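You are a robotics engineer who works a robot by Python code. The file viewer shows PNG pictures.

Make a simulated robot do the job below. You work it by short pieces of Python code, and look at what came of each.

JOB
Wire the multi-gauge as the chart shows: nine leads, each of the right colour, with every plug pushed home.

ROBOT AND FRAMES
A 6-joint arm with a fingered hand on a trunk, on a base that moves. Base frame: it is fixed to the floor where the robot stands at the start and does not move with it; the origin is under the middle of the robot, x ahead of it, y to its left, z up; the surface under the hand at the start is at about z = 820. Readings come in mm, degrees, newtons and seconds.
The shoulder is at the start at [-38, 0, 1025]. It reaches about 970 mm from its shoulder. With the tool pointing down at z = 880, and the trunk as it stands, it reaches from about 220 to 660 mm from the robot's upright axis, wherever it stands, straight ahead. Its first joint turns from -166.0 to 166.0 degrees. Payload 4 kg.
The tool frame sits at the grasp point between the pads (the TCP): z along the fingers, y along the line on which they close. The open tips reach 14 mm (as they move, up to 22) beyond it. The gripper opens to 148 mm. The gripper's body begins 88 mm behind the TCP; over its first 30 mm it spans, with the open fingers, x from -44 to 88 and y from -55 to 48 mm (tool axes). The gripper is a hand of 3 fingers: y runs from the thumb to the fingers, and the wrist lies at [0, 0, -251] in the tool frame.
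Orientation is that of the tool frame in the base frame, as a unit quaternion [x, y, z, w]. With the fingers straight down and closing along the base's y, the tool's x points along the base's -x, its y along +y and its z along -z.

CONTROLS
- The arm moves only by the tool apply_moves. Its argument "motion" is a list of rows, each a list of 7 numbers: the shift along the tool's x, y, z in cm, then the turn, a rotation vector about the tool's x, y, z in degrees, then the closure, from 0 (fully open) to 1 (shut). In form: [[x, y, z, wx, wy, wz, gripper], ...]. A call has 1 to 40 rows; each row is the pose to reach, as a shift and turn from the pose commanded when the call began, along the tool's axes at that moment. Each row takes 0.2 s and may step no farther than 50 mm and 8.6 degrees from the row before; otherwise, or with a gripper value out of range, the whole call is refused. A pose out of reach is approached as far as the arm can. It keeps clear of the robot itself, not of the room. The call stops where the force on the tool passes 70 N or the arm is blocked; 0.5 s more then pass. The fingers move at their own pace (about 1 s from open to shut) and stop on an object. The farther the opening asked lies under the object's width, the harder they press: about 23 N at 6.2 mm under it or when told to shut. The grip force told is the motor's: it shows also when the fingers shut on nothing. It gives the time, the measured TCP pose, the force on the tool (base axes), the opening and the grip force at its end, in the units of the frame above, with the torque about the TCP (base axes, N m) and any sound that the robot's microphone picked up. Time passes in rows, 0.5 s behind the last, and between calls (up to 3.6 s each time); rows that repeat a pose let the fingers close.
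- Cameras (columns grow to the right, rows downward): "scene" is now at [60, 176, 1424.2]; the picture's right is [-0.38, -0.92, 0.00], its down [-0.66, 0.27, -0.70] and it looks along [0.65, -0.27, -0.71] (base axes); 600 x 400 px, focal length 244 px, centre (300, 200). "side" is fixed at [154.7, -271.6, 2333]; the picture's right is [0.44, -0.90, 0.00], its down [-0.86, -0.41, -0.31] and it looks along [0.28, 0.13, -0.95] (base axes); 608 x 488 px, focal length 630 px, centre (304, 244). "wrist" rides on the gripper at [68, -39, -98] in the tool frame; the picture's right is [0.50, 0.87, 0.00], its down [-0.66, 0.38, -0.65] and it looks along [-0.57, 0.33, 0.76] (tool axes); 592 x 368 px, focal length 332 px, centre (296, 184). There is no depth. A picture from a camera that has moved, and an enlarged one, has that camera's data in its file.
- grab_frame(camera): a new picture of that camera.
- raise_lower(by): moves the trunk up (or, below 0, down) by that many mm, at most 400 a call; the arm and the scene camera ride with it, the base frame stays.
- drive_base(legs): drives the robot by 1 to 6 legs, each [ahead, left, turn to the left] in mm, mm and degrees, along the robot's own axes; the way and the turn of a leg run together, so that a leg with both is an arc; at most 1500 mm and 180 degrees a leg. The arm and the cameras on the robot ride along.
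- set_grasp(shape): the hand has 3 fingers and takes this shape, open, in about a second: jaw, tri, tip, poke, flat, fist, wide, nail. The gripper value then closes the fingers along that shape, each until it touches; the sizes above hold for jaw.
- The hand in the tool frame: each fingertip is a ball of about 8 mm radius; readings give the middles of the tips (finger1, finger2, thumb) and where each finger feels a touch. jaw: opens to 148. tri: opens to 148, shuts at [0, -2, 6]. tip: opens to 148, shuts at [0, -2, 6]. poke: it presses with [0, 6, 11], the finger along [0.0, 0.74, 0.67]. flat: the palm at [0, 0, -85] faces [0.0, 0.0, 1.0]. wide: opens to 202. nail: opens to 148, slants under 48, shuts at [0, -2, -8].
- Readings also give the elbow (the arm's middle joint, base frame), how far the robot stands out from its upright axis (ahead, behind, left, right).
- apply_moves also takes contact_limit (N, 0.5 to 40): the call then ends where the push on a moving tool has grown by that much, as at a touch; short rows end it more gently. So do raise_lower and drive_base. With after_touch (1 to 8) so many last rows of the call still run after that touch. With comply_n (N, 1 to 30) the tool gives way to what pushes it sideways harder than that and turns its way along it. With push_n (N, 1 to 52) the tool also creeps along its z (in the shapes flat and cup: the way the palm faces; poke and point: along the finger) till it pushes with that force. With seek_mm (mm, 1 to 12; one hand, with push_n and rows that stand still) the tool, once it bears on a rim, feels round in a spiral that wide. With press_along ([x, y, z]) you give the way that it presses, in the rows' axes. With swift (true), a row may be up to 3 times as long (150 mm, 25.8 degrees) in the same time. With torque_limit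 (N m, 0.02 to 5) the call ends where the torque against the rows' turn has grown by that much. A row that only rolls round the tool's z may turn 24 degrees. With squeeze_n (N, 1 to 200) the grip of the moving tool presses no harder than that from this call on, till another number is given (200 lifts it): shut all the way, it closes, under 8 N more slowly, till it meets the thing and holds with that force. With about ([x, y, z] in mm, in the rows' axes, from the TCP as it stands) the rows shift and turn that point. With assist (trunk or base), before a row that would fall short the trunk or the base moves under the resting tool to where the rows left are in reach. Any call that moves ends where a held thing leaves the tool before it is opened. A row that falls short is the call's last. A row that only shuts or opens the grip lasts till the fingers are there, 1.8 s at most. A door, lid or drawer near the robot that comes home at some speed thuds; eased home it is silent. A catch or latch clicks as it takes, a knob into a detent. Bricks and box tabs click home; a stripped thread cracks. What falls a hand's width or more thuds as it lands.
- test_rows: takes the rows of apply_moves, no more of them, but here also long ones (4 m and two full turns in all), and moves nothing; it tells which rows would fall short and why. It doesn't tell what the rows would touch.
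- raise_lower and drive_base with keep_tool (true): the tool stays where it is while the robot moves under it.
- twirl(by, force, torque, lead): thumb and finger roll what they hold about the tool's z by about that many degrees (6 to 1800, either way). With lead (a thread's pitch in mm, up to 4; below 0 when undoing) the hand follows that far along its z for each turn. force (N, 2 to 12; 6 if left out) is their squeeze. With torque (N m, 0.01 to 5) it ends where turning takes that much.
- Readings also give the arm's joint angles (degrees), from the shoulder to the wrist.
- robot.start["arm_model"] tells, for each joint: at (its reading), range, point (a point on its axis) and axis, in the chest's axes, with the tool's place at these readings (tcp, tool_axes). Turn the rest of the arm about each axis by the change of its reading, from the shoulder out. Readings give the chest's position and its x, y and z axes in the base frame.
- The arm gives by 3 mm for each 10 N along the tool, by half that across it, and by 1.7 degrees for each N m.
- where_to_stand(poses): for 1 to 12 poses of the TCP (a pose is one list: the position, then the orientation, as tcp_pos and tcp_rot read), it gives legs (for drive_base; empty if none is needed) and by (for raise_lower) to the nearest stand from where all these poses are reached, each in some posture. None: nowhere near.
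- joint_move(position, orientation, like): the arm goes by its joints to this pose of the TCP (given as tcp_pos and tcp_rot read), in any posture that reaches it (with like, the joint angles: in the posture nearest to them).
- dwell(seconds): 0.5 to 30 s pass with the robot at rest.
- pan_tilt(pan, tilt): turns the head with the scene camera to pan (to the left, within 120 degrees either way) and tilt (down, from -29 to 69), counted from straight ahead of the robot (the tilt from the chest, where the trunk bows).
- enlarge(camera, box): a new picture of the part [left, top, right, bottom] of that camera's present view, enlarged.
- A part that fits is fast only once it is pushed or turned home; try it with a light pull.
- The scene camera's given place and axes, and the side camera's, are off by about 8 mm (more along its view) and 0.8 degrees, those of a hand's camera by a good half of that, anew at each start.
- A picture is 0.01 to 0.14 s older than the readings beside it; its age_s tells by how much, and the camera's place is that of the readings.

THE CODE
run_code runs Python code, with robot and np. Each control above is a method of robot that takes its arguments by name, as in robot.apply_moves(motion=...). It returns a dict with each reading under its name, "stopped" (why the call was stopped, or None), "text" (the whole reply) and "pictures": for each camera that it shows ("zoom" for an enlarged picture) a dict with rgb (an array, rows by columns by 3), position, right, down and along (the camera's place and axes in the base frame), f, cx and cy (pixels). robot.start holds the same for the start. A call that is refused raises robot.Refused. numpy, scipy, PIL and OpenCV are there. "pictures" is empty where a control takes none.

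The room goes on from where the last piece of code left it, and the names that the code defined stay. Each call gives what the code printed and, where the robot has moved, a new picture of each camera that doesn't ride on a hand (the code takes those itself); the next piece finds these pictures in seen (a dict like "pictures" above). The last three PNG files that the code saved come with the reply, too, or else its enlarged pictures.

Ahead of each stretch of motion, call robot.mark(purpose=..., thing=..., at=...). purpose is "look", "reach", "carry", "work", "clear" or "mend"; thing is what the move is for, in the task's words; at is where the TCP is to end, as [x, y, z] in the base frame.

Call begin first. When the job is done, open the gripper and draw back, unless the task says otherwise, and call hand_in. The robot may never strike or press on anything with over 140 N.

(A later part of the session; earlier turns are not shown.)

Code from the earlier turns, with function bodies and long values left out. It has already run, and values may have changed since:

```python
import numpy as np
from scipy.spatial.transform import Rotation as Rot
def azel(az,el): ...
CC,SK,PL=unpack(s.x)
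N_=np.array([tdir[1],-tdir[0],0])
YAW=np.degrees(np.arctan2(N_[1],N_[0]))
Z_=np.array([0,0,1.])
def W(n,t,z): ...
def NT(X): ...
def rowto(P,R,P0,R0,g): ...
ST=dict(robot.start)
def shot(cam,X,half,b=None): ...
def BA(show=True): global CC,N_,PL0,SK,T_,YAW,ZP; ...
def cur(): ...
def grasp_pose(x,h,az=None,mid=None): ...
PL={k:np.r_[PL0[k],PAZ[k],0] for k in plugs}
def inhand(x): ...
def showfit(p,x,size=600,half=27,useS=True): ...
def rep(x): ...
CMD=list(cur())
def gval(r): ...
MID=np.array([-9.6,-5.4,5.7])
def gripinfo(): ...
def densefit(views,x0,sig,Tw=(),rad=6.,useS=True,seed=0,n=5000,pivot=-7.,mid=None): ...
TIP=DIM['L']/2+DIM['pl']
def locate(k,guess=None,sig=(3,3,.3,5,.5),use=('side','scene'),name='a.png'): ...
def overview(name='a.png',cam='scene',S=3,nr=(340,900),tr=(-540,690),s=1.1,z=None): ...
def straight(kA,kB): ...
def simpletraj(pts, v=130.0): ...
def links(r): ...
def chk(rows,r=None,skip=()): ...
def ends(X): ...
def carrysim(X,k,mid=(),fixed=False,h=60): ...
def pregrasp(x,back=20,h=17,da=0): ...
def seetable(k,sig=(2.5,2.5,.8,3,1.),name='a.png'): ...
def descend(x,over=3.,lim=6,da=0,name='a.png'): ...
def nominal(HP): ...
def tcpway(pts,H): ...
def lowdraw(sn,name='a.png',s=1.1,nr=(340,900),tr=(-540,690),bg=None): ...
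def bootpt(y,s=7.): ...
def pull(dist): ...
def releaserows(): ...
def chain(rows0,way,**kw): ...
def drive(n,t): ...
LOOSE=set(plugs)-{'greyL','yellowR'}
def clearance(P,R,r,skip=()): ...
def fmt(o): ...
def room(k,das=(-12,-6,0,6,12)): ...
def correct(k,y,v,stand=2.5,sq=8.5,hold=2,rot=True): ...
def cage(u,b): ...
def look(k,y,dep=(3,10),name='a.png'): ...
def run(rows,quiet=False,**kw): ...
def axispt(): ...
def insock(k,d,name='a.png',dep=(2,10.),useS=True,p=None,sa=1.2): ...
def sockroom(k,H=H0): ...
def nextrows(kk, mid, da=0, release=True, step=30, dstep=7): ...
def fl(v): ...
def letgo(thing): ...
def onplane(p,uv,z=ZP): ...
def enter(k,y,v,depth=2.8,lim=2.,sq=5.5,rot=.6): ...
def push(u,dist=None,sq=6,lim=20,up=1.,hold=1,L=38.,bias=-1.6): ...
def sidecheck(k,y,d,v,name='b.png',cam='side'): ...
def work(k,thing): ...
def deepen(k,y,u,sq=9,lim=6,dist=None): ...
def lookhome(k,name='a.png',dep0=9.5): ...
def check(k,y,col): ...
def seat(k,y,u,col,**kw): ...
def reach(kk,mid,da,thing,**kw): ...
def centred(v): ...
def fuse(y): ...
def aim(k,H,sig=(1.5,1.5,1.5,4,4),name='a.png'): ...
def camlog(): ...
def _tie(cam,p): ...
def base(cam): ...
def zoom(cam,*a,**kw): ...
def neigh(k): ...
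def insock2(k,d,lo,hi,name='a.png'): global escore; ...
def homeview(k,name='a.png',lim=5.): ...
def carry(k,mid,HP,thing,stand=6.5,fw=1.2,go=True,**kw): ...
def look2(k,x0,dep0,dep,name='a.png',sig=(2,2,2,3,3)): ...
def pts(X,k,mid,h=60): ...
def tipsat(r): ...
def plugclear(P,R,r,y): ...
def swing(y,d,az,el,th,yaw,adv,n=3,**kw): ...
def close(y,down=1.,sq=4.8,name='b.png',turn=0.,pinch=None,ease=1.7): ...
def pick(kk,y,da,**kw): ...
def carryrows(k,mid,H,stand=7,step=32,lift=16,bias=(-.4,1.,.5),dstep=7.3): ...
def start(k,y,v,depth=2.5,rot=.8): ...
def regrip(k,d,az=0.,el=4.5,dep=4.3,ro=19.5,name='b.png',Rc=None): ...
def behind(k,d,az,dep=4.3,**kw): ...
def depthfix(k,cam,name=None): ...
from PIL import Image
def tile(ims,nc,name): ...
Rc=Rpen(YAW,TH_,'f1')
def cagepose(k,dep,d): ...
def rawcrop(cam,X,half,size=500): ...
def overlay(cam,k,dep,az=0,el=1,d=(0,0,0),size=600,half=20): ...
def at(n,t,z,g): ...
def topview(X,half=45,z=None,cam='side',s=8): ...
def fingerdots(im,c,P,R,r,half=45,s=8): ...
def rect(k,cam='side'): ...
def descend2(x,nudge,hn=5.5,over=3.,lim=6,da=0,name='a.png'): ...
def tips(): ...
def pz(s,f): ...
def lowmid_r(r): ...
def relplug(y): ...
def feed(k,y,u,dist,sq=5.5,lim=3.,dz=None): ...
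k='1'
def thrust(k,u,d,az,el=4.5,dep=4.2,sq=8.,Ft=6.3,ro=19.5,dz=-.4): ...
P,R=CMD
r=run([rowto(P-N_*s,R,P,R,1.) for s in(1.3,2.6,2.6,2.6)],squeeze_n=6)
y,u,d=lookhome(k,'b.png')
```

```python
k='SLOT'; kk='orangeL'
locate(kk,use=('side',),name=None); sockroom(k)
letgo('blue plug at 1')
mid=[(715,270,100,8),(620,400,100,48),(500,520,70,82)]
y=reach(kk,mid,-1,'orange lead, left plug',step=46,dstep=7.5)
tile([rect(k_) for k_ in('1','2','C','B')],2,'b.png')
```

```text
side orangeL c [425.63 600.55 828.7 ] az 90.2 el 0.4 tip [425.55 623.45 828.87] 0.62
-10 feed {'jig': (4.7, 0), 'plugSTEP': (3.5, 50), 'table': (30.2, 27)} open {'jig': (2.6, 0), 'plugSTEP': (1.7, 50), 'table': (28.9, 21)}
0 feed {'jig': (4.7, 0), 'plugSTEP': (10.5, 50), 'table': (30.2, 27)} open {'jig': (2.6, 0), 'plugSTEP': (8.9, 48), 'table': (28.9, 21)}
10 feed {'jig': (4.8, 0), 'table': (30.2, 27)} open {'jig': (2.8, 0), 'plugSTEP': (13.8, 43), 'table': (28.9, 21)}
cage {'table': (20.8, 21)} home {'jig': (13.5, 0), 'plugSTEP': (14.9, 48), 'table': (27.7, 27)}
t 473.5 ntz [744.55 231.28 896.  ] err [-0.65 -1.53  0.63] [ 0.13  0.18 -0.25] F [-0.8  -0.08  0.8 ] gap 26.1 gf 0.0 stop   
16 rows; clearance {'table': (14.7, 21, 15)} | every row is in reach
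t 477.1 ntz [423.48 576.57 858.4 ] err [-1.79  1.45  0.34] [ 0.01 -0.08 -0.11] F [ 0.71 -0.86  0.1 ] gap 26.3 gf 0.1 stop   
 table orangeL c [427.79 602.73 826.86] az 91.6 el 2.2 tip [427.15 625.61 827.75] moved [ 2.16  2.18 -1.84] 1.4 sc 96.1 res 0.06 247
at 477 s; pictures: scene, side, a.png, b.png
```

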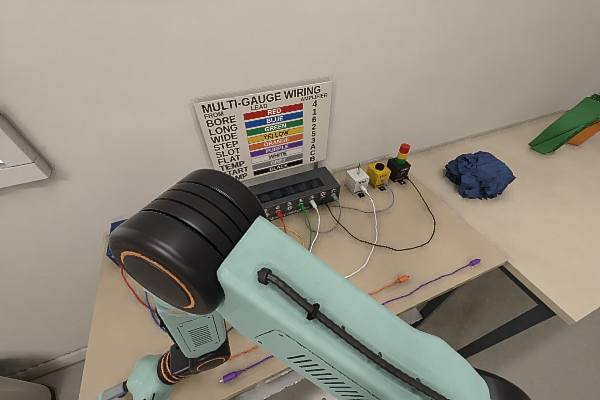

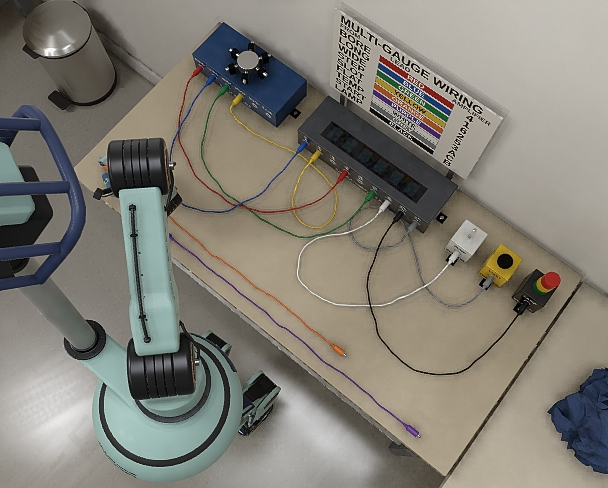

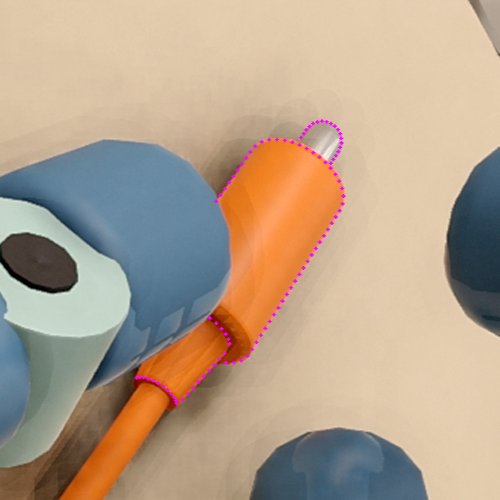

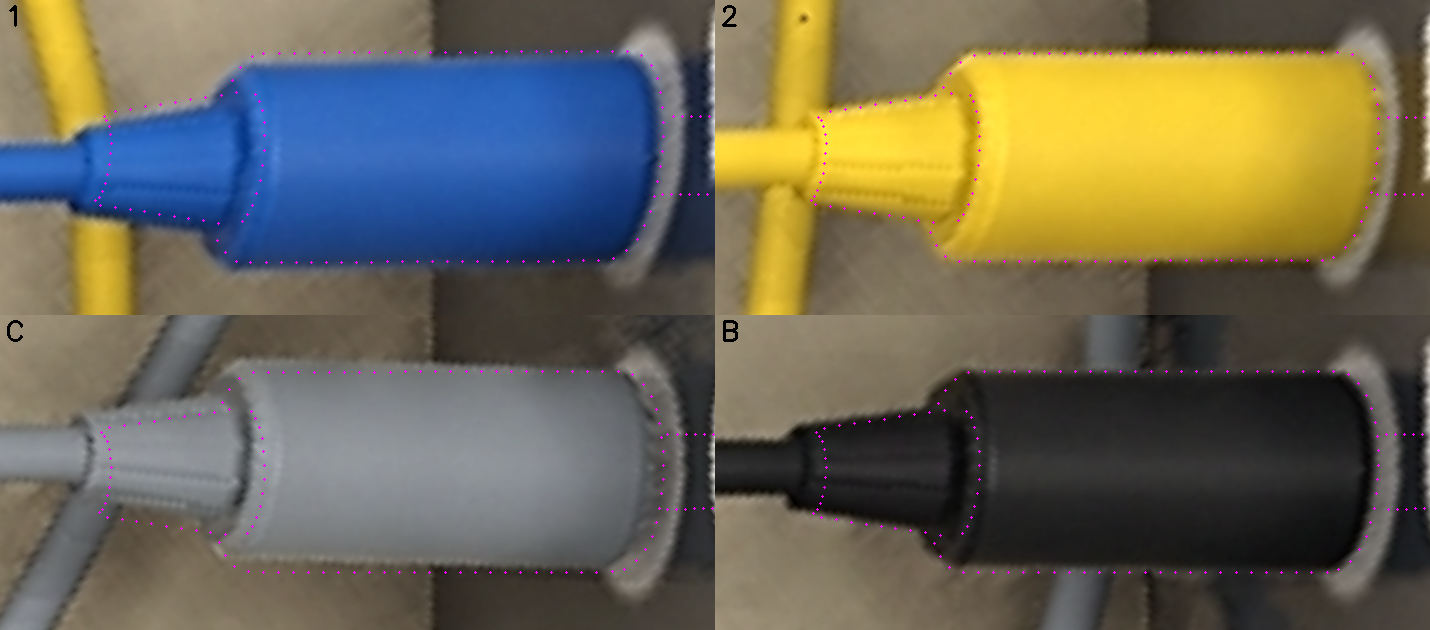

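```python
y[4]=0; y[:3]=y[:3]*.6+PL[kk][:3]*.4
y=descend(y,da=-1); y=close(y,down=2.,sq=4.8,ease=2.7); LOOSE.discard(kk); HP=inhand(y); relplug(y)
mid=[(438,594,42,85),(535,545,70,57),(648,452,80,22),(742,404,58,2)]
rows,H,_=carry(k,mid,HP,'orange lead, left plug to SLOT',go=False,step=42,bias=(-.7,1.5,.3))
```

```text
t 479.0 ntz [426.28 595.36 841.1 ] err [-2.48  0.38  3.16] [ 0.16 -0.12 -0.28] F [-0.22  0.05  2.3 ] gap 26.4 gf 0.2 stop   
 tips(fw,left,up) [[16.3, 0.7, 15.7], [0.9, -18.7, -11.0], [0.6, 18.7, -11.5]] sep 37.4 touch [None, [-16.7, -32.9, -20.8], [5.7, 17.0, -20.9]] gf 0.2
 at table c [425.18 602.51 827.9 ] az 91.8 el 2.0 tip [424.45 625.38 828.71] sc 108.3 0.086 287 in hand [  7.11   1.08 -13.22] [1.51 1.88]
 above axis [2.4 1.9] shift 0.9 1.1
t 480.7 ntz [427.84 592.13 836.2 ] err [ 0.01 -2.13  0.76] [ 0.13 -0.08 -0.36] F [0.25 0.26 2.  ] gap 21.1 gf 4.8 stop   
 tips(fw,left,up) [[9.2, 0.6, 9.9], [0.7, -13.7, -7.2], [-0.7, 13.3, -8.3]] sep 27.0 touch [None, [0.8, -7.6, -7.8], [2.4, 8.6, -11.7]] gf 4.8
 plug c [428.19 599.14 828.37] az 92.9 el 0.9 tip [427.03 622.01 828.73] sc 75.9 res 0.058 217 in hand [ 6.99 -0.38 -7.84] [2.67 0.77]
 tips rel plug (along,left,up) [[2.5, 0.9, 17.7], [-6.9, -13.0, 0.7], [-7.0, 14.0, -0.4]] touch [None, [-6.5, -6.9, 0.1], [-4.3, 9.1, -3.8]] gf 4.8
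18 rows; clearance {'table': (-3.8, 27, 0), 'plugSTEP': (14.9, 47, 17)} | every row is in reach
not run
at 481 s; pictures: scene, side, a.png, b.png
```

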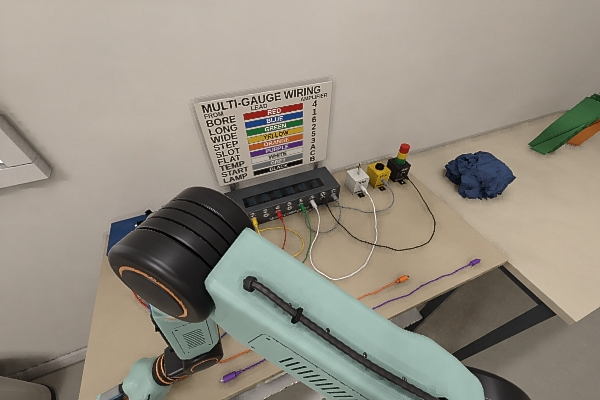

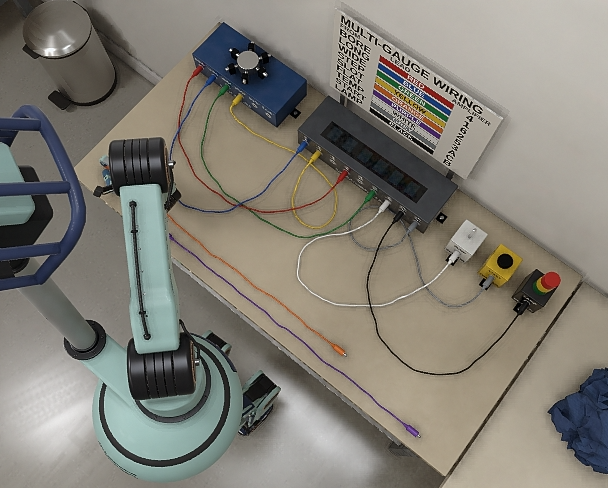

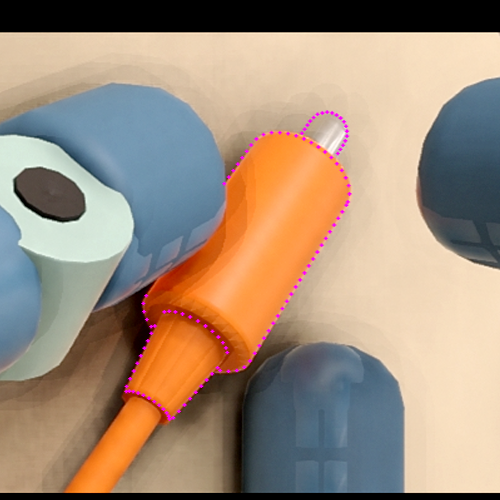

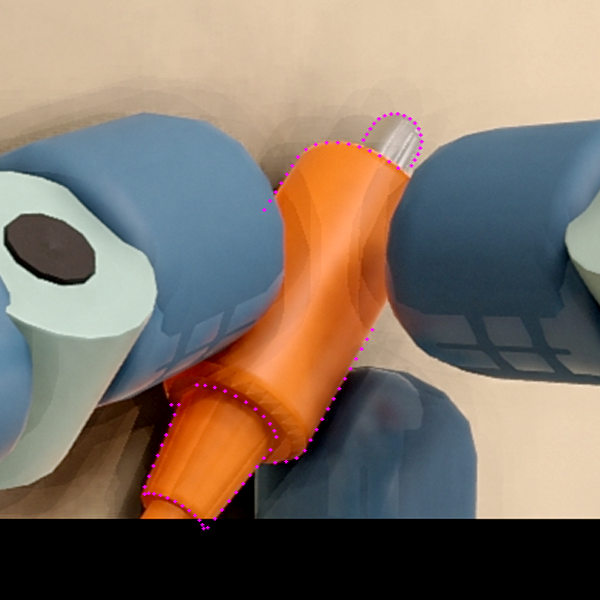

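```python
y,d,v=carry(k,mid,HP,'orange lead, left plug to SLOT',step=42,bias=(-.7,1.5,.3)); relplug(y)
```

```text
18 rows; clearance {'table': (-3.8, 27, 0), 'plugSTEP': (14.9, 47, 17)} | every row is in reach
t 484.8 ntz [752.9  405.57 874.2 ] err [-1.25 -1.34  1.53] [ 0.06  0.2  -0.03] F [-0.15 -0.24  0.  ] gap 15.3 gf 3.8 stop   
 tips(fw,left,up) [[7.6, 0.9, 6.9], [1.5, -12.3, -7.0], [1.4, 12.3, -9.2]] sep 24.6 touch [None, [1.1, -8.2, -9.0], [1.6, 6.1, -8.8]] gf 3.8
 plug c [761.43 403.74 864.77] az 0.5 el 0.5 tip [784.32 403.94 864.96] sc 83.5 res 0.031 207 in hand [ 9.1  -1.47 -8.94] [2.94 3.65]
 panel shift [0.69 0.88 0.61] sd [0.32 0.24 0.35] {'SLOT': [(82, 90, 0.04), (90, 90, -0.02)], 'FLAT': [(0, 0, None), (0, 0, None)]}
 fingers say [ 0.5 -0.2] shift along sight -0.2
 to go [ 8.33  0.73 -2.53]
 side: sock 0.93 plug 91.8 222 v [ 7.84  1.35 -2.53] joint [ 7.8   1.1  -2.04] misfit [-0.14  0.05 -0.03]
 tips rel plug (along,left,up) [[-0.2, 2.3, 15.7], [-7.9, -10.5, 2.3], [-6.9, 14.1, 0.1]] touch [None, [-8.2, -6.4, 0.3], [-6.9, 7.9, 0.5]] gf 3.8
at 485 s; pictures: scene, side, a.png, b.png
```

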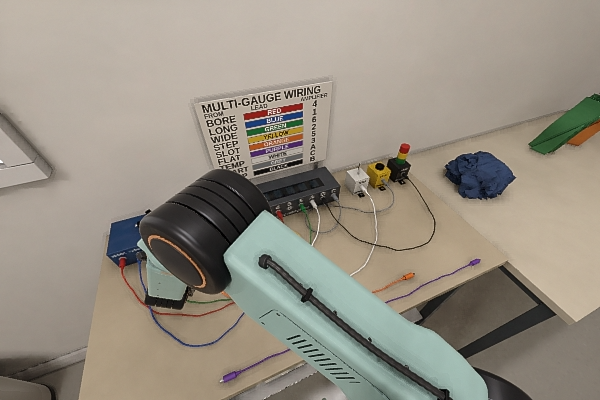

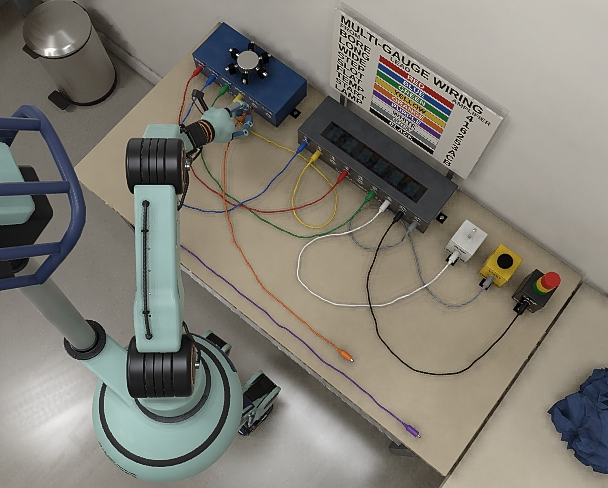

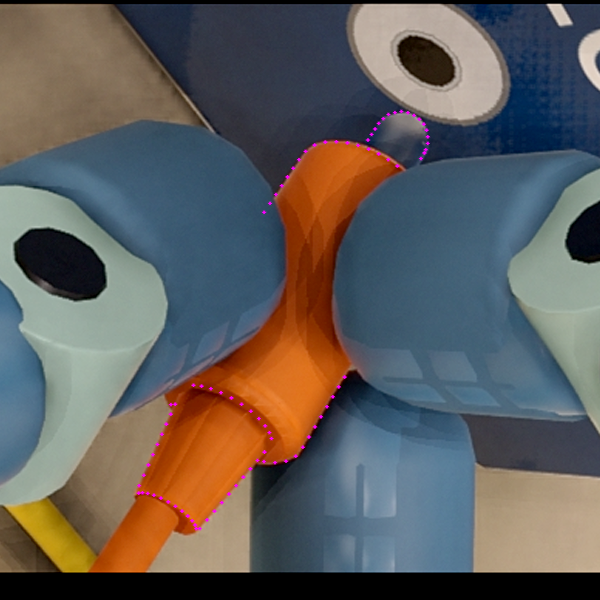

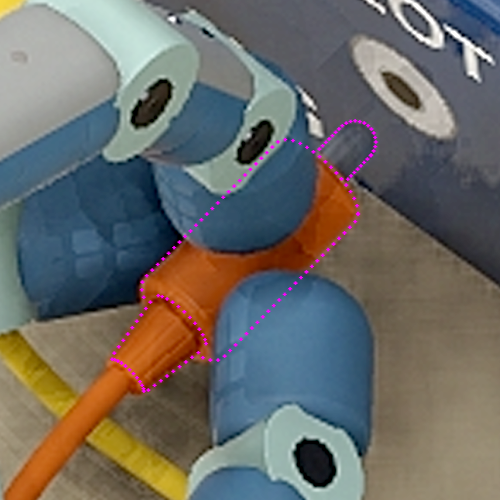

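```python
def start2(k,y,v,depth=3.2,sq=8.,dmax=2.2):
    y,u,d,v=enter(k,y,v,depth=depth,sq=4.8,rot=.8,lim=2.5); dep,miss,s=centred(v); print(' depth',round(dep,1),'miss',round(miss,2),'sight',round(s,1)); relplug(y)
    P,R=cur(); t=np.array(ST['fingertips'])[1:].mean(0); a=azel(*y[3:]); e=P+R@t-y[:3]; low=(e-a*(e@a))[2]; print(' plug below tips by',round(low,1))
    if dep>.2 and miss<.7 and abs(s)<2 and ST['gripper_force']>1.5 and low<dmax:
        y,u,d=deepen(k,y,np.array([dep,(y[3]-YAW)*.7,y[4]*.7+.6,0,0]),sq=sq)
    else: print('NOT deepened')
    return y,u,d,v
work(k,'orange plug into SLOT')
y,u,d,v=start2(k,y,np.array([7.9,1.05,-2.1]))
```

```text
t 486.4 ntz [762.76 408.23 871.8 ] err [-2.5   0.27  1.23] [0.01 0.21 0.07] F [-1.68 -0.28 -0.3 ] gap 15.8 gf 2.9 stop   
 tips(fw,left,up) [[9.1, 0.1, 7.9], [1.1, -12.2, -8.1], [1.4, 12.1, -9.2]] sep 24.2 touch [None, [1.4, -6.8, -9.5], [0.8, 6.4, -10.1]] gf 2.9
 plug c [770.77 406.67 861.38] az -1.5 el 1.7 tip [793.65 406.09 862.05] sc 85.6 res 0.034 204 in hand [ 8.63 -1.22 -9.95] [0.86 4.85]
 panel shift [0.03 2.29 0.39] sd [0.1  0.11 0.13] {'SLOT': [(14, 24, 0.07), (46, 46, -0.04)], 'FLAT': [(33, 35, 0.04), (33, 35, -0.02)]}
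 to go [-1.76  0.1   0.29]
 in socket SLOT: depth 1.8 az -1.3 el 2.4 (touch [-3.6  0.7]) off [-0.02 -0.07] score 70/101 in hand [ 8.66 -1.23 -9.94]
 depth 1.6 miss 0.1 sight -0.4
 tips rel plug (along,left,up) [[2.0, 1.3, 17.7], [-7.5, -10.8, 2.5], [-7.0, 13.4, 1.3]] touch [None, [-7.2, -5.4, 1.1], [-7.7, 7.7, 0.6]] gf 2.9
 plug below tips by 1.9
t 488.3 ntz [766.53 406.52 870.9 ] err [ 0.   -1.19  0.88] [ 0.06  0.2  -0.03] F [-3.24 -0.63  0.  ] gap 15.1 gf 8.2 stop stopped in row 6: the force on the tool changed by as much as was aske  
 tips(fw,left,up) [[3.6, -0.7, 4.8], [0.9, -13.0, -5.8], [1.4, 11.0, -8.0]] sep 24.1 touch [[3.6, -1.2, -2.9], [1.9, -6.0, -6.9], [1.4, 6.3, -8.9]] gf 8.2
 panel shift [ 0.21  0.56 -0.44] sd [0.55 0.42 0.64] {'SLOT': [(14, 19, 0.07), (45, 46, -0.01)], 'FLAT': [(0, 0, None), (0, 0, None)]}
 in socket SLOT: depth 4.6 az -1.1 el -0.5 (touch [-5.1 -3.3]) off [-0.02  0.03] score 58/92 in hand [ 7.83 -1.43 -8.77]
 boot in hand [-12.64  -1.92  -9.72]
at 488 s; pictures: scene, side, b.png, a.png
```

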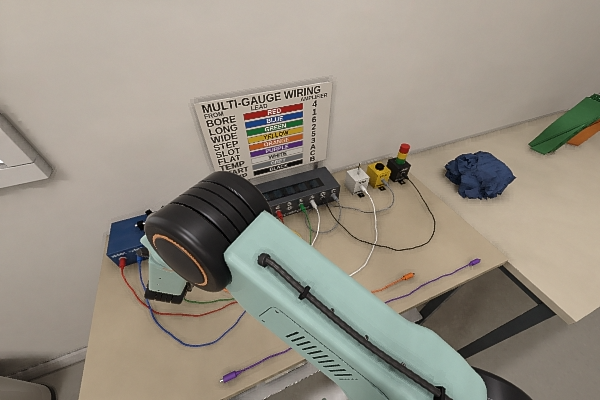

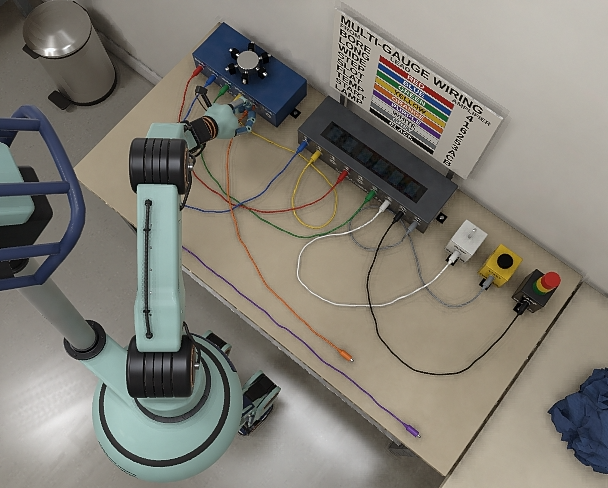

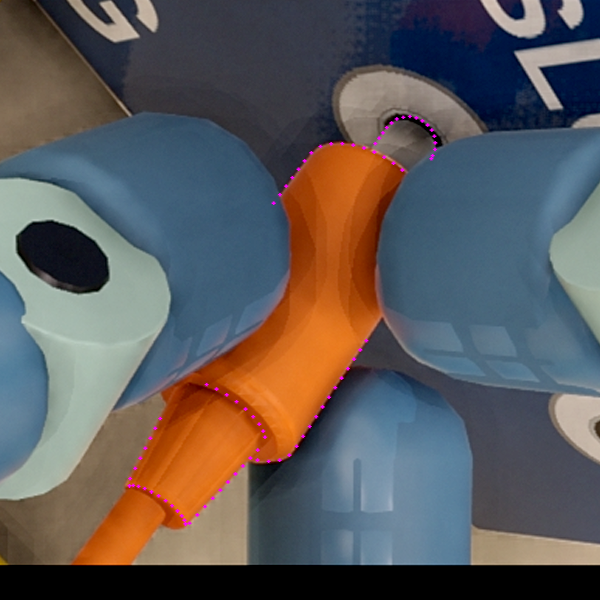

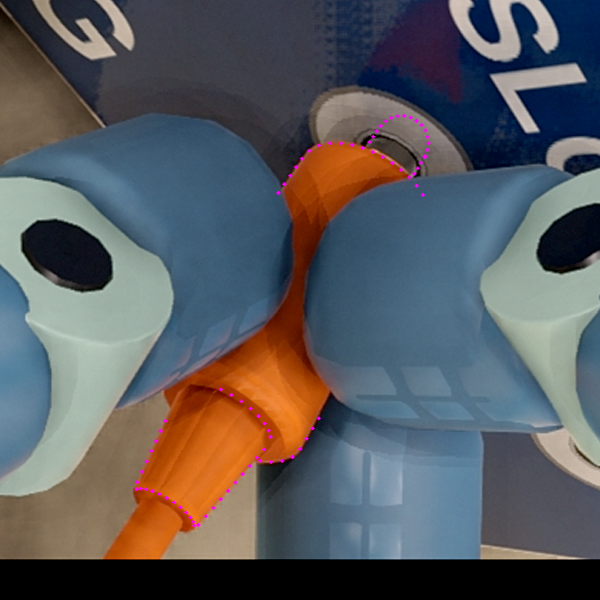

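```python
y,u,d=behind(k,np.array([.2,1.,-.2]),2.,dep=4.3)
```

```text
regrip shift [-15.73  -2.28  -5.81] gap 25.5
t 490.4 ntz [750.8  404.89 867.6 ] err [ 0.97 -0.54  3.39] [-0.03  0.11  0.33] F [ 0.34 -0.13 -1.  ] gap 18.1 gf 0.1 stop   
 plug c [773.85 405.3  862.72] az -0.6 el 2.1 tip [796.73 405.04 863.56] sc 98.4 res 0.053 253 in hand [23.06  0.28 -4.84] [-0.97  2.21]
 panel shift [-0.21  1.34  1.76] sd [0.16 0.14 0.15] {'SLOT': [(2, 2, 0.07), (50, 51, -0.01)], 'FLAT': [(0, 0, None), (25, 26, 0.04)]}
 in socket SLOT: depth 4.9 az -0.6 el 2.6 (touch [0. 2.]) off [-0.1  -0.04] score 94/138 in hand [22.85  0.32 -4.7 ]
 boot in hand [ 2.37  0.66 -5.66]
t 491.9 ntz [752.26 406.15 866.7 ] err [ 0.85 -0.22  0.85] [0.03 0.1  0.23] F [-0.73  0.04  0.2 ] gap 9.8 gf 3.8 stop   
 tips(fw,left,up) [[6.2, 0.6, 1.8], [-0.1, -9.3, -6.7], [1.0, 9.7, -7.5]] sep 18.9 touch [] gf 3.8
 plug c [773.6  406.36 860.7 ] az -5.1 el -2.1 tip [796.39 404.33 859.87] sc 60.8 res 0.033 146 in hand [21.35  0.13 -5.96] [-5.32 -1.99]
 panel shift [ 0.98  1.48 -0.32] sd [0.5  0.31 0.42] {'SLOT': [(19, 22, 0.08), (63, 63, -0.02)], 'FLAT': [(0, 0, None), (0, 0, None)]}
 in socket SLOT: depth 3.9 az -0.2 el 8.0 (touch [0. 2.]) off [-0.03 -0.06] score 49/68 in hand [21.81 -0.82 -7.71]
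 boot in hand [  1.51  -0.68 -10.58]
at 492 s; pictures: scene, side, b.png, a.png
```

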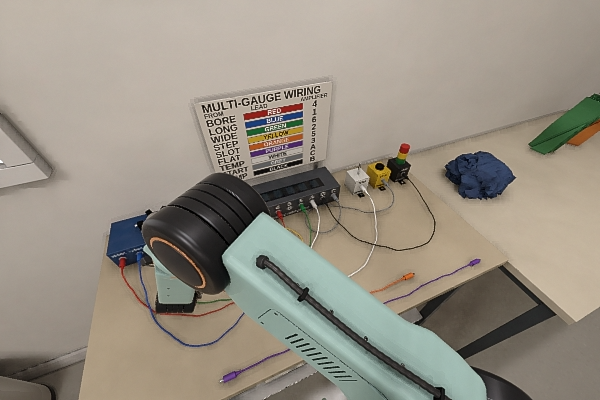

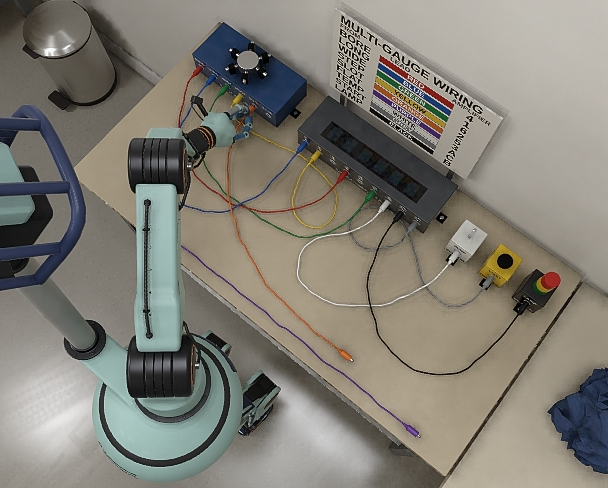

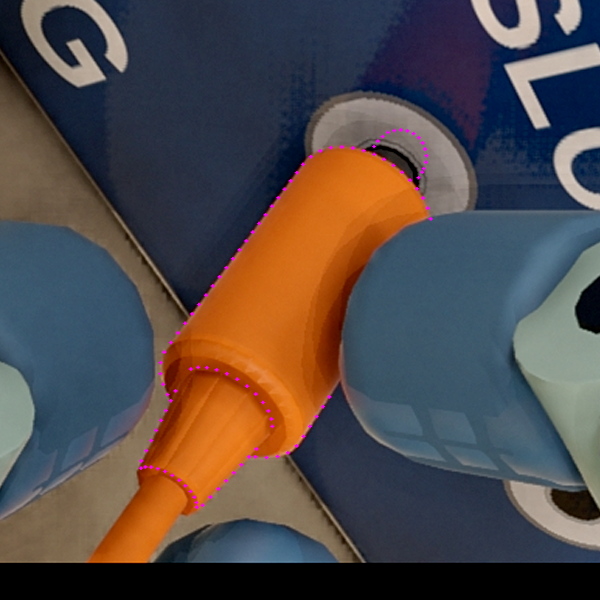

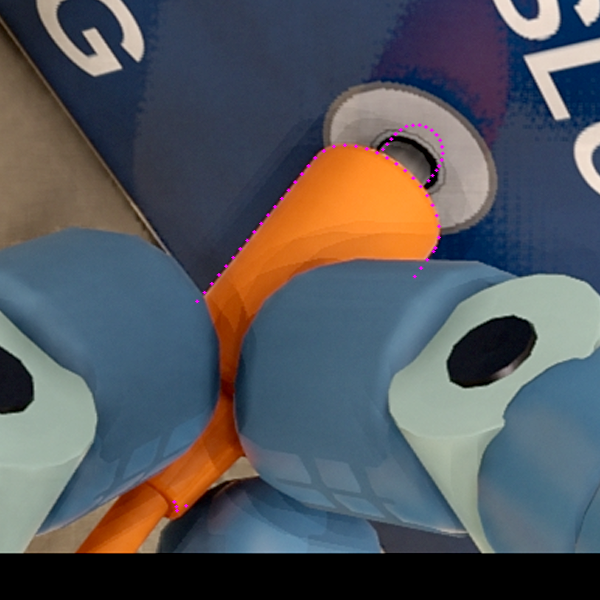

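```python
p=shot('side',y[:3],28); ys,sc,q=densefit([p],np.r_[y[:3]-W(*d),y[3:]],(.7,.5,.5,3,4),pivot=20); print(rep(ys),sc,(ys[:3]+azel(*ys[3:])*TIP-SK[k])@N_); i1=showfit(p,ys,600,30)
tile([i1,rawcrop('wrist',y[:3]-N_*12,30,600)],2,'a.png')
print(ST['fingertips'],ST.get('touch'),ST['finger_gap'])
```

```text
c [773.27 404.2  859.43] az -1.0 el 7.5 tip [795.97 403.78 862.41] 74.9 4.106179251042496
[[4.3, 1.8, 4.5], [-9.7, 5.1, 3.3], [-0.4, -11.4, 4.6]] None 9.8
at 492 s; pictures: a.png
```

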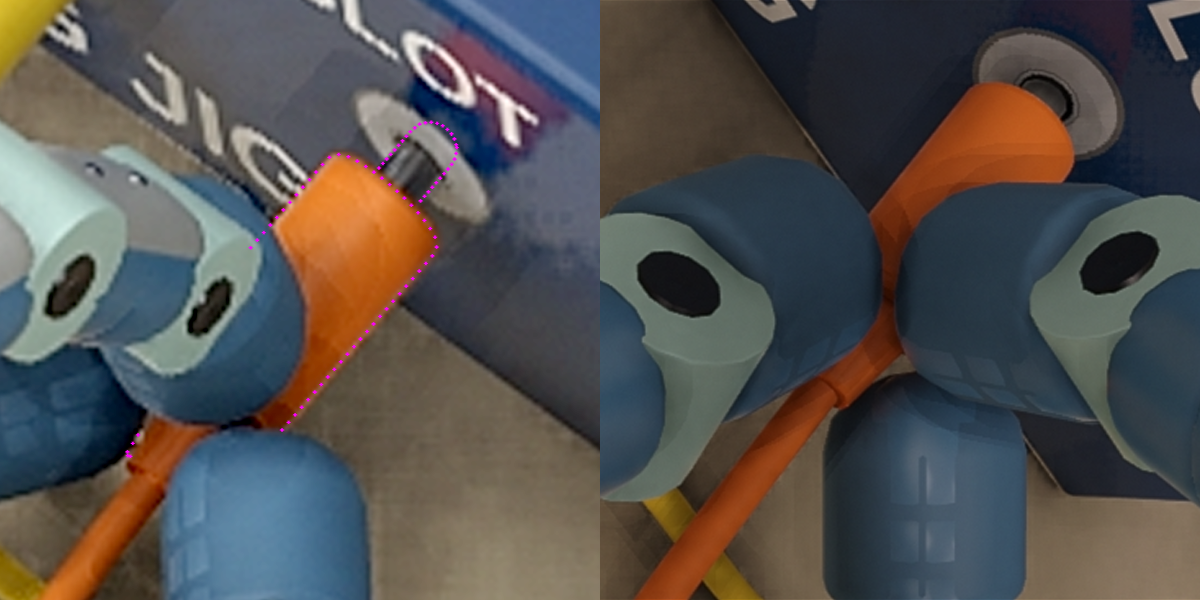

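```python
P,R=CMD
robot.mark(purpose='mend',thing='orange plug at SLOT: cage its boot lower',at=fl(P+W(-2.5,-.5,-2.5)))
r=run([rowto(P+W(-1.5,0,0),R,P,R,gval(16)),rowto(P+W(-2.5,-.5,-2.5),R,P,R,gval(16.5))]); gripinfo()
y,u,d,b=look2(k,y,4.1,(2,6),'b.png',sig=(2,2,2,4,4))
```

```text
t 492.8 ntz [749.47 403.97 864.5 ] err [ 0.57 -1.89  1.15] [0.03 0.1  0.23] F [0.59 0.55 0.6 ] gap 17.2 gf 0.0 stop   
 tips(fw,left,up) [[12.9, -0.3, 10.1], [0.3, -14.6, -9.7], [1.0, 14.5, -9.9]] sep 29.1 touch [] gf 0.0
 plug c [773.06 403.74 859.41] az 1.3 el 8.3 tip [795.72 404.24 862.7 ] sc 94.8 res 0.059 259 in hand [23.59 -0.33 -5.05] [1.02 8.34]
 panel shift [-0.31  0.12  0.36] sd [0.51 0.31 0.4 ] {'SLOT': [(10, 13, 0.1), (60, 61, 0.01)], 'FLAT': [(0, 0, None), (0, 0, None)]}
 in socket SLOT: depth 4.4 az 1.8 el 8.9 (touch [0. 2.]) off [ 0.12 -0.27] score 86/136 in hand [23.87 -0.52 -5.26]
 boot in hand [ 3.62 -1.09 -8.45]
at 493 s; pictures: scene, side, b.png
```

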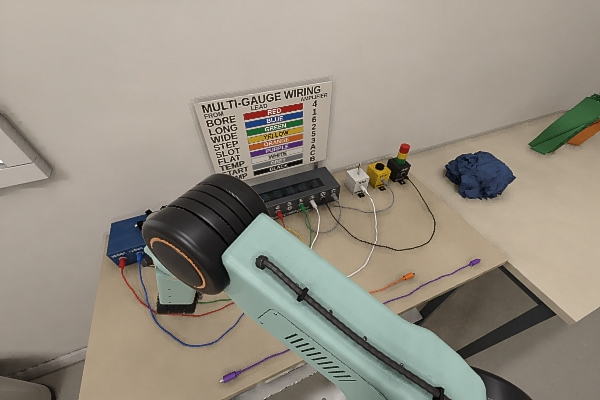

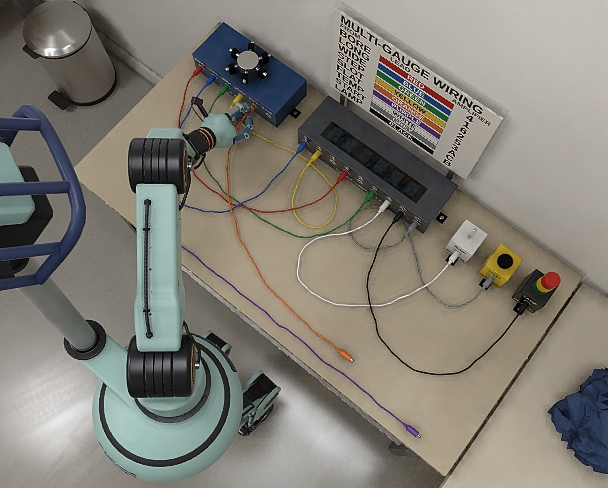

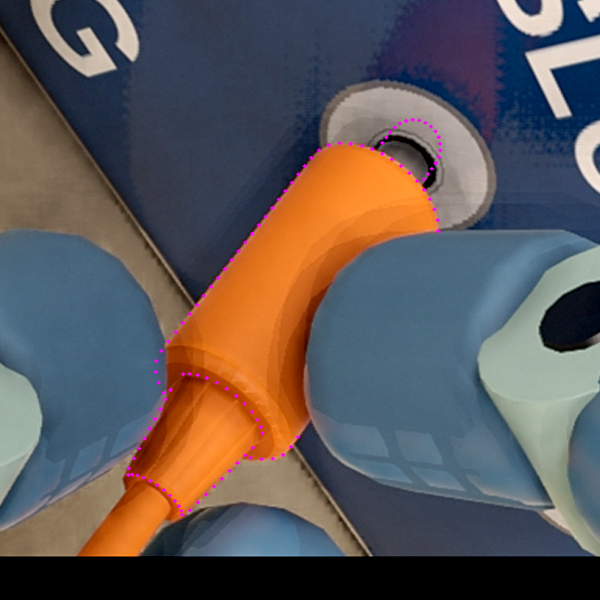

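```python
work(k,'orange plug into SLOT')
cage(np.array([4.3,1.2,8.3,0,0]),np.array([2.7,-1.,-8.4]))
y,u,d,b=look2(k,np.r_[SK[k]+W(*d)+N_*(4.3-TIP),YAW,3.],4.2,(2,5.5),'b.png',sig=(2,2,2,3,4))
p=shot('side',y[:3],28); ys,sc,q=densefit([p],np.r_[y[:3]-W(*d),y[3:]],(.7,.5,.5,3,4),pivot=20); print(rep(ys),sc,(ys[:3]+azel(*ys[3:])*TIP-SK[k])@N_); Image.fromarray(showfit(p,ys,600,30)).save('a.png')
```

```text
t 494.4 ntz [750.97 404.62 866.8 ] err [ 0.16 -1.77  1.22] [-0.04  0.2   0.04] F [-2.84 -0.13 -0.2 ] gap 5.4 gf 5.5 stop   
 tips(fw,left,up) [[8.6, -0.7, 6.1], [2.8, -10.2, -7.7], [2.8, 8.7, -7.1]] sep 18.9 touch [[12.0, -0.3, 0.2], [2.7, -3.9, -7.1], [3.9, 3.6, -6.4]] gf 5.5
 plug c [774.05 404.93 863.23] az -4.2 el -7.0 tip [796.72 403.27 860.43] sc 59.2 res 0.027 142 in hand [23.1   0.3  -3.49] [-4.19 -6.79]
 panel shift [ 1.49  0.44 -0.05] sd [0.53 0.31 0.43] {'SLOT': [(15, 19, 0.06), (61, 61, -0.02)], 'FLAT': [(0, 0, None), (0, 0, None)]}
 in socket SLOT: depth 4.2 az 1.8 el 2.0 (touch [-0.2  2.7]) off [-0.06  0.02] score 57/82 in hand [23.75 -0.95 -5.44]
 boot in hand [ 3.28 -1.58 -6.23]
c [773.27 403.91 861.26] az 0.0 el 1.9 tip [796.16 403.92 862.01] 74.8 4.299668496696613
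at 494 s; pictures: scene, side, b.png, a.png
```

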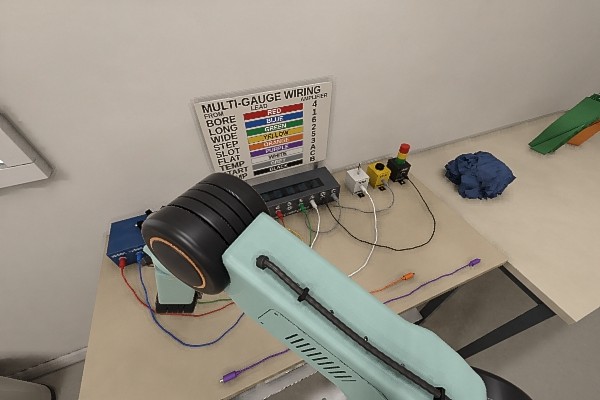

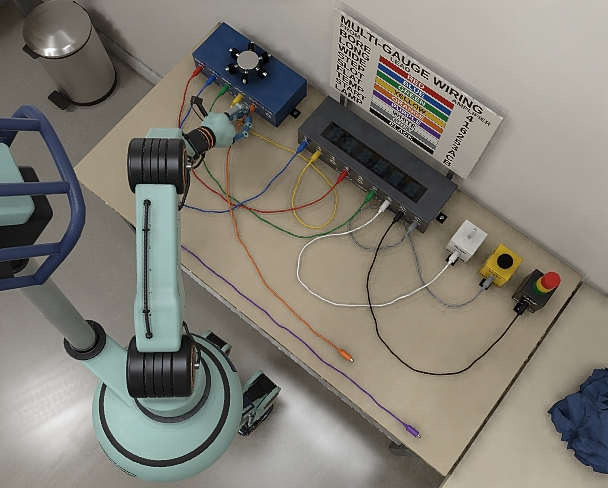

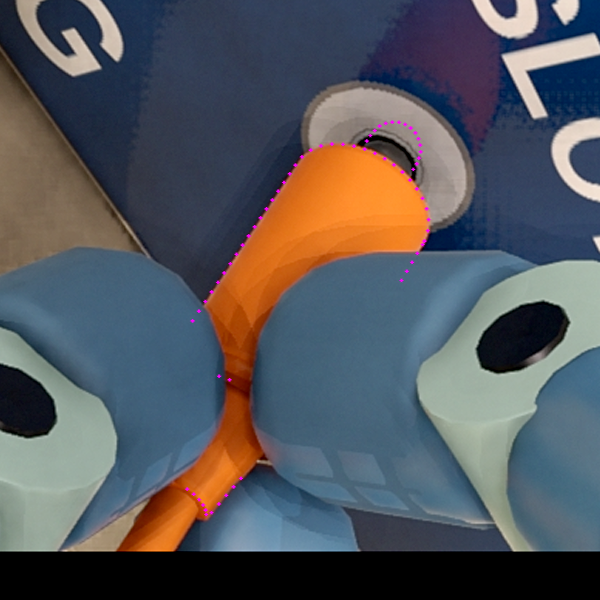

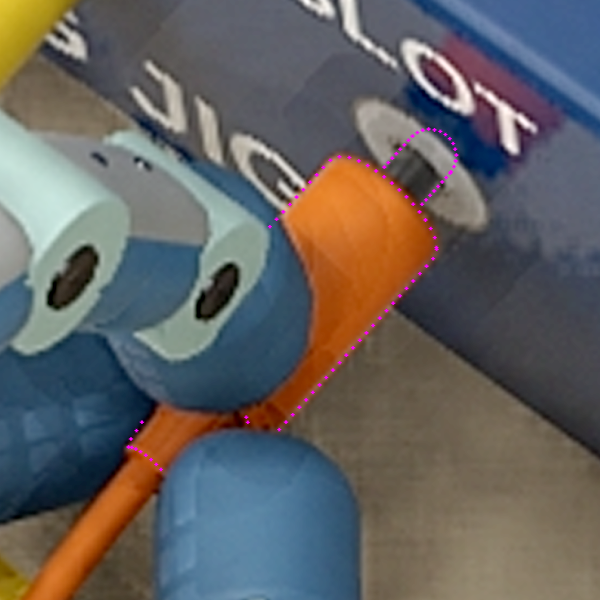

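```python
u=np.array([4.2,.3,2.,0,0])
y,u,d=seat(k,y,u,'orange',bias=-1.5,up=1.); gripinfo()
m=overview('c.png','side',S=3)
```

```text
t 496.1 ntz [758.5  405.31 868.9 ] err [-4.56  0.22  1.65] [-0.06  0.25  0.29] F [-13.67   0.58   1.5 ] gap 6.0 gf 5.8 stop   snap
 tips(fw,left,up) [[7.6, 0.7, 4.8], [1.9, -9.8, -9.2], [2.8, 8.7, -7.1]] sep 18.5 touch [[10.5, -0.2, -1.6], [4.1, -4.5, -9.6], [4.7, 4.0, -7.5]] gf 5.8
 dist 12.3 heard snap
 plug c [780.03 403.95 860.74] az 1.0 el -0.2 tip [802.92 404.34 860.66] sc 53.3 res 0.038 149 in hand [21.55 -1.46 -8.07] [0.69 0.06]
 panel shift [ 0.46  1.04 -0.39] sd [0.62 0.38 0.56] {'SLOT': [(0, 0, None), (42, 42, 0.01)], 'FLAT': [(0, 0, None), (0, 0, None)]}
 in socket SLOT: depth 9.8 az 1.7 el 1.1 (touch [-0.3  2.4]) off [-0.17  0.06] score 53/73 in hand [20.76 -1.03 -7.43]
t 497.4 ntz [755.04 404.32 868.2 ] err [ 2.23 -0.77  2.15] [ 0.06 -0.13  0.12] F [ 4.09 -0.4   1.8 ] gap 5.5 gf 5.5 stop   
 pull mean F [3.49 0.9  1.53]
 plug c [779.26 403.78 861.61] az -2.0 el -4.7 tip [802.07 402.99 859.74] sc 51.1 res 0.057 146 in hand [24.21 -0.59 -6.65] [-2.12 -4.81]
 panel shift [-0.11  0.61  0.04] sd [0.54 0.33 0.46] {'SLOT': [(0, 0, None), (49, 49, 0.01)], 'FLAT': [(0, 0, None), (0, 0, None)]}
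 in socket SLOT: depth 9.6 az 2.7 el 2.4 (touch [2.2 2.6]) off [-0.19  0.01] score 53/76 in hand [23.42 -0.67 -6.82]
{'C': 'grey', '2': 'yellow', 'STEP': 'yellow', 'WIDE': 'green', 'BORE': 'red', '4': 'red', '6': 'green', 'START': 'grey', 'TEMP': 'white', 'A': 'white', 'LAMP': 'black', 'B': 'black', 'LONG': 'blue', '1': 'blue', 'SLOT': 'orange'}
 tips(fw,left,up) [[7.9, 0.0, 3.8], [2.2, -10.5, -7.7], [2.8, 8.7, -7.1]] sep 19.2 touch [[13.2, 1.1, -0.5], [3.3, -4.6, -8.3], [2.9, 2.4, -7.1]] gf 5.5
at 497 s; pictures: scene, side, a.png, b.png, c.png
```

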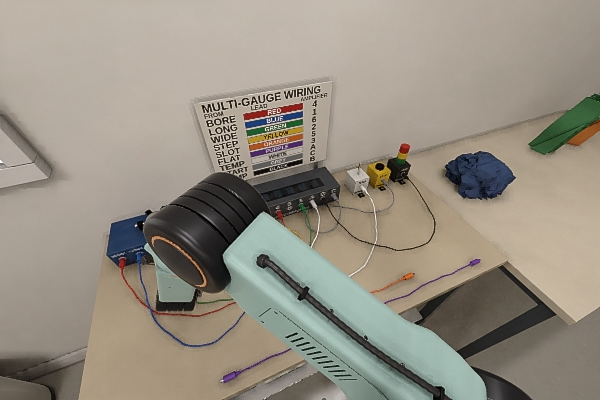

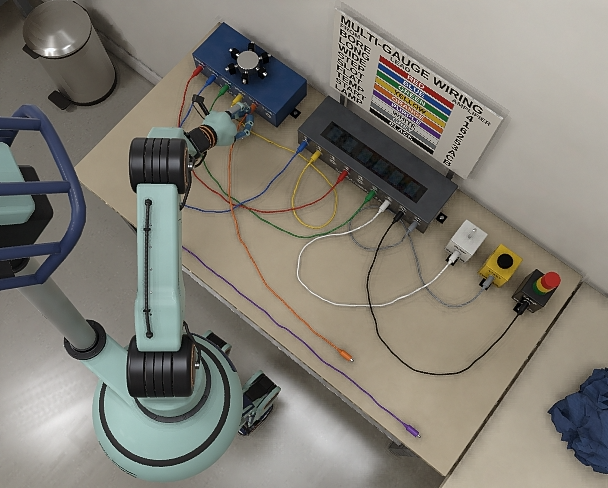

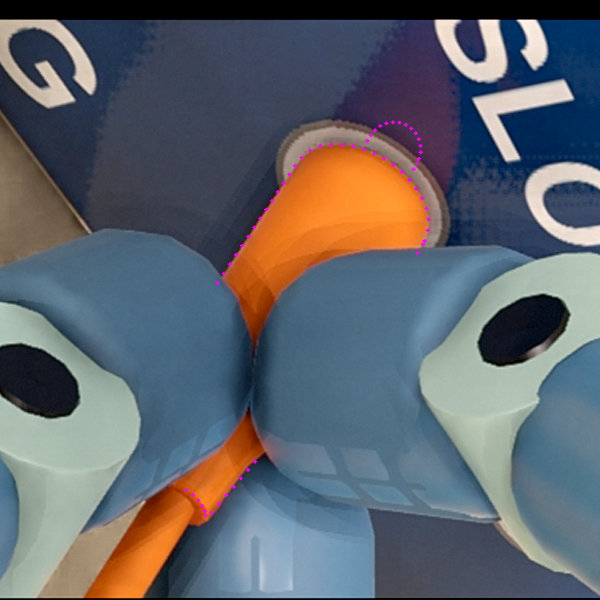

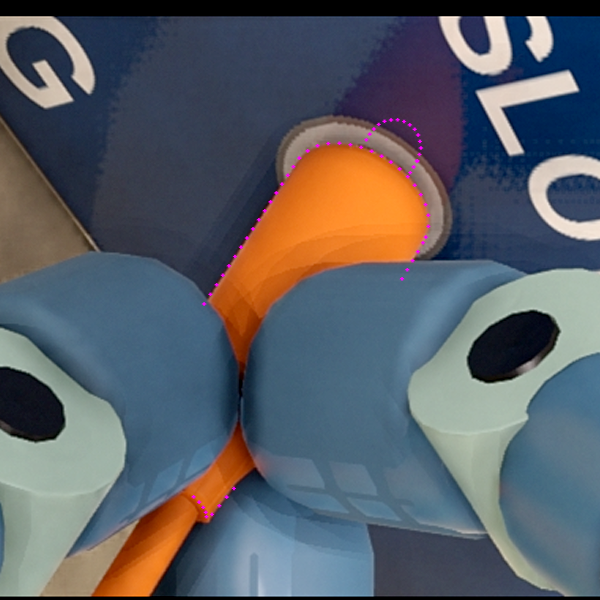

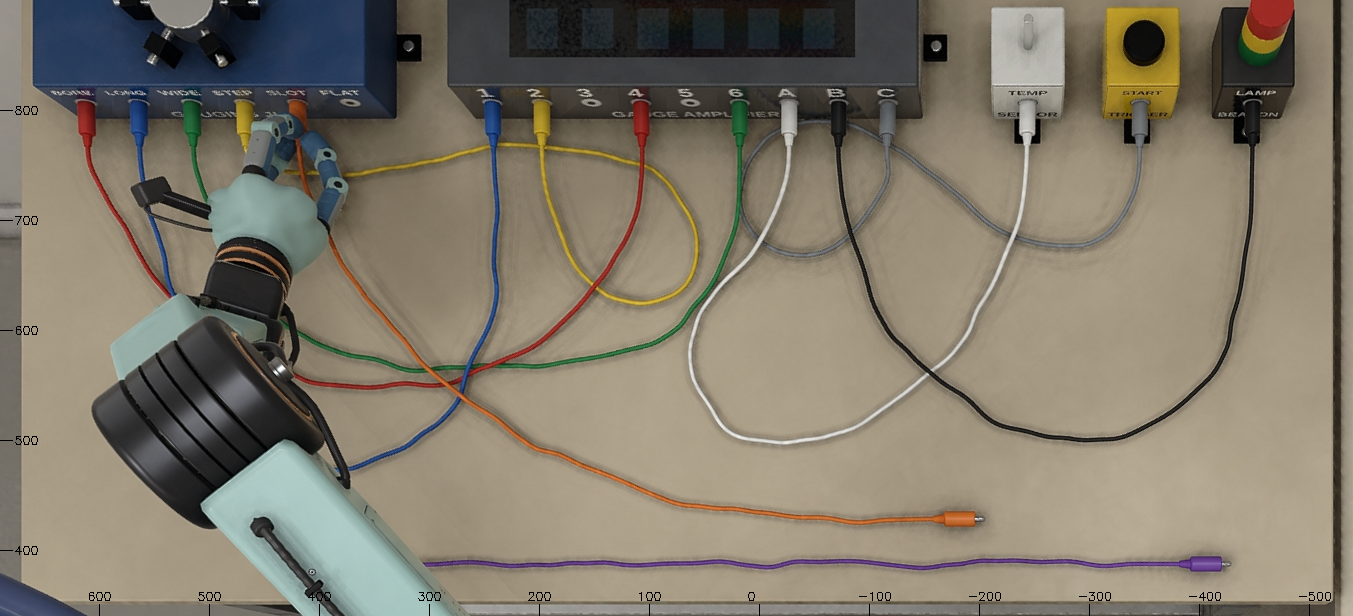

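```python
k='5'; kk='orangeR'
locate(kk,np.r_[W(428,-182,ZP),YAW-90,0],use=('side',),name=None)
im,c=topview(PL[kk][:3]); Image.fromarray(fingerdots(im,c,*grasp_pose(PL[kk],.5,az=PL[kk][3]-3,mid=MID),21.5)).save('a.png')
def pose7(P,R): return fl(P)+fl(Rot.from_matrix(R).as_quat())
xs=[PL['orangeR'],PL['purpleL'],np.r_[W(390,-285,ZP),YAW-92,0]]
poses=[pose7(*pregrasp(x,h=35,da=-3)) for x in xs]+[pose7(*grasp_pose(x,0,az=x[3]-3,mid=MID)) for x in xs]+[pose7(SK[k_]-N_*25+Z_*10,Rc) for k_ in('5','3','FLAT')]
print(robot.where_to_stand(poses=poses)['text'])
sh=W(125,67,1125)
for p_ in poses:
    wr=np.array(p_[:3])-Rot.from_quat(p_[3:]).as_matrix()[:,2]*251; print(NT(wr).round(),[round(float(np.linalg.norm(wr-sh+N_*b_))) for b_ in(0,50,70)])
```

```text
side orangeR c [ 428.11 -182.57  828.68] az -90.1 el -0.1 tip [ 428.05 -205.47  828.64] 0.62
legs: [[0.0, -75.0, 0.0]]
by: 0.0
[ 441.   60. 1002.] [340, 387, 406]
[ 376.  115. 1002.] [283, 329, 347]
[ 411.  -43. 1002.] [330, 374, 393]
[440.  40. 967.] [354, 399, 417]
[377. 135. 967.] [305, 347, 365]
[409. -63. 967.] [350, 392, 409]
[549.  55. 997.] [443, 491, 511]
[549. 143. 997.] [450, 497, 516]
[549. 357. 997.] [530, 571, 587]
at 497 s; pictures: scene, side, a.png
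```

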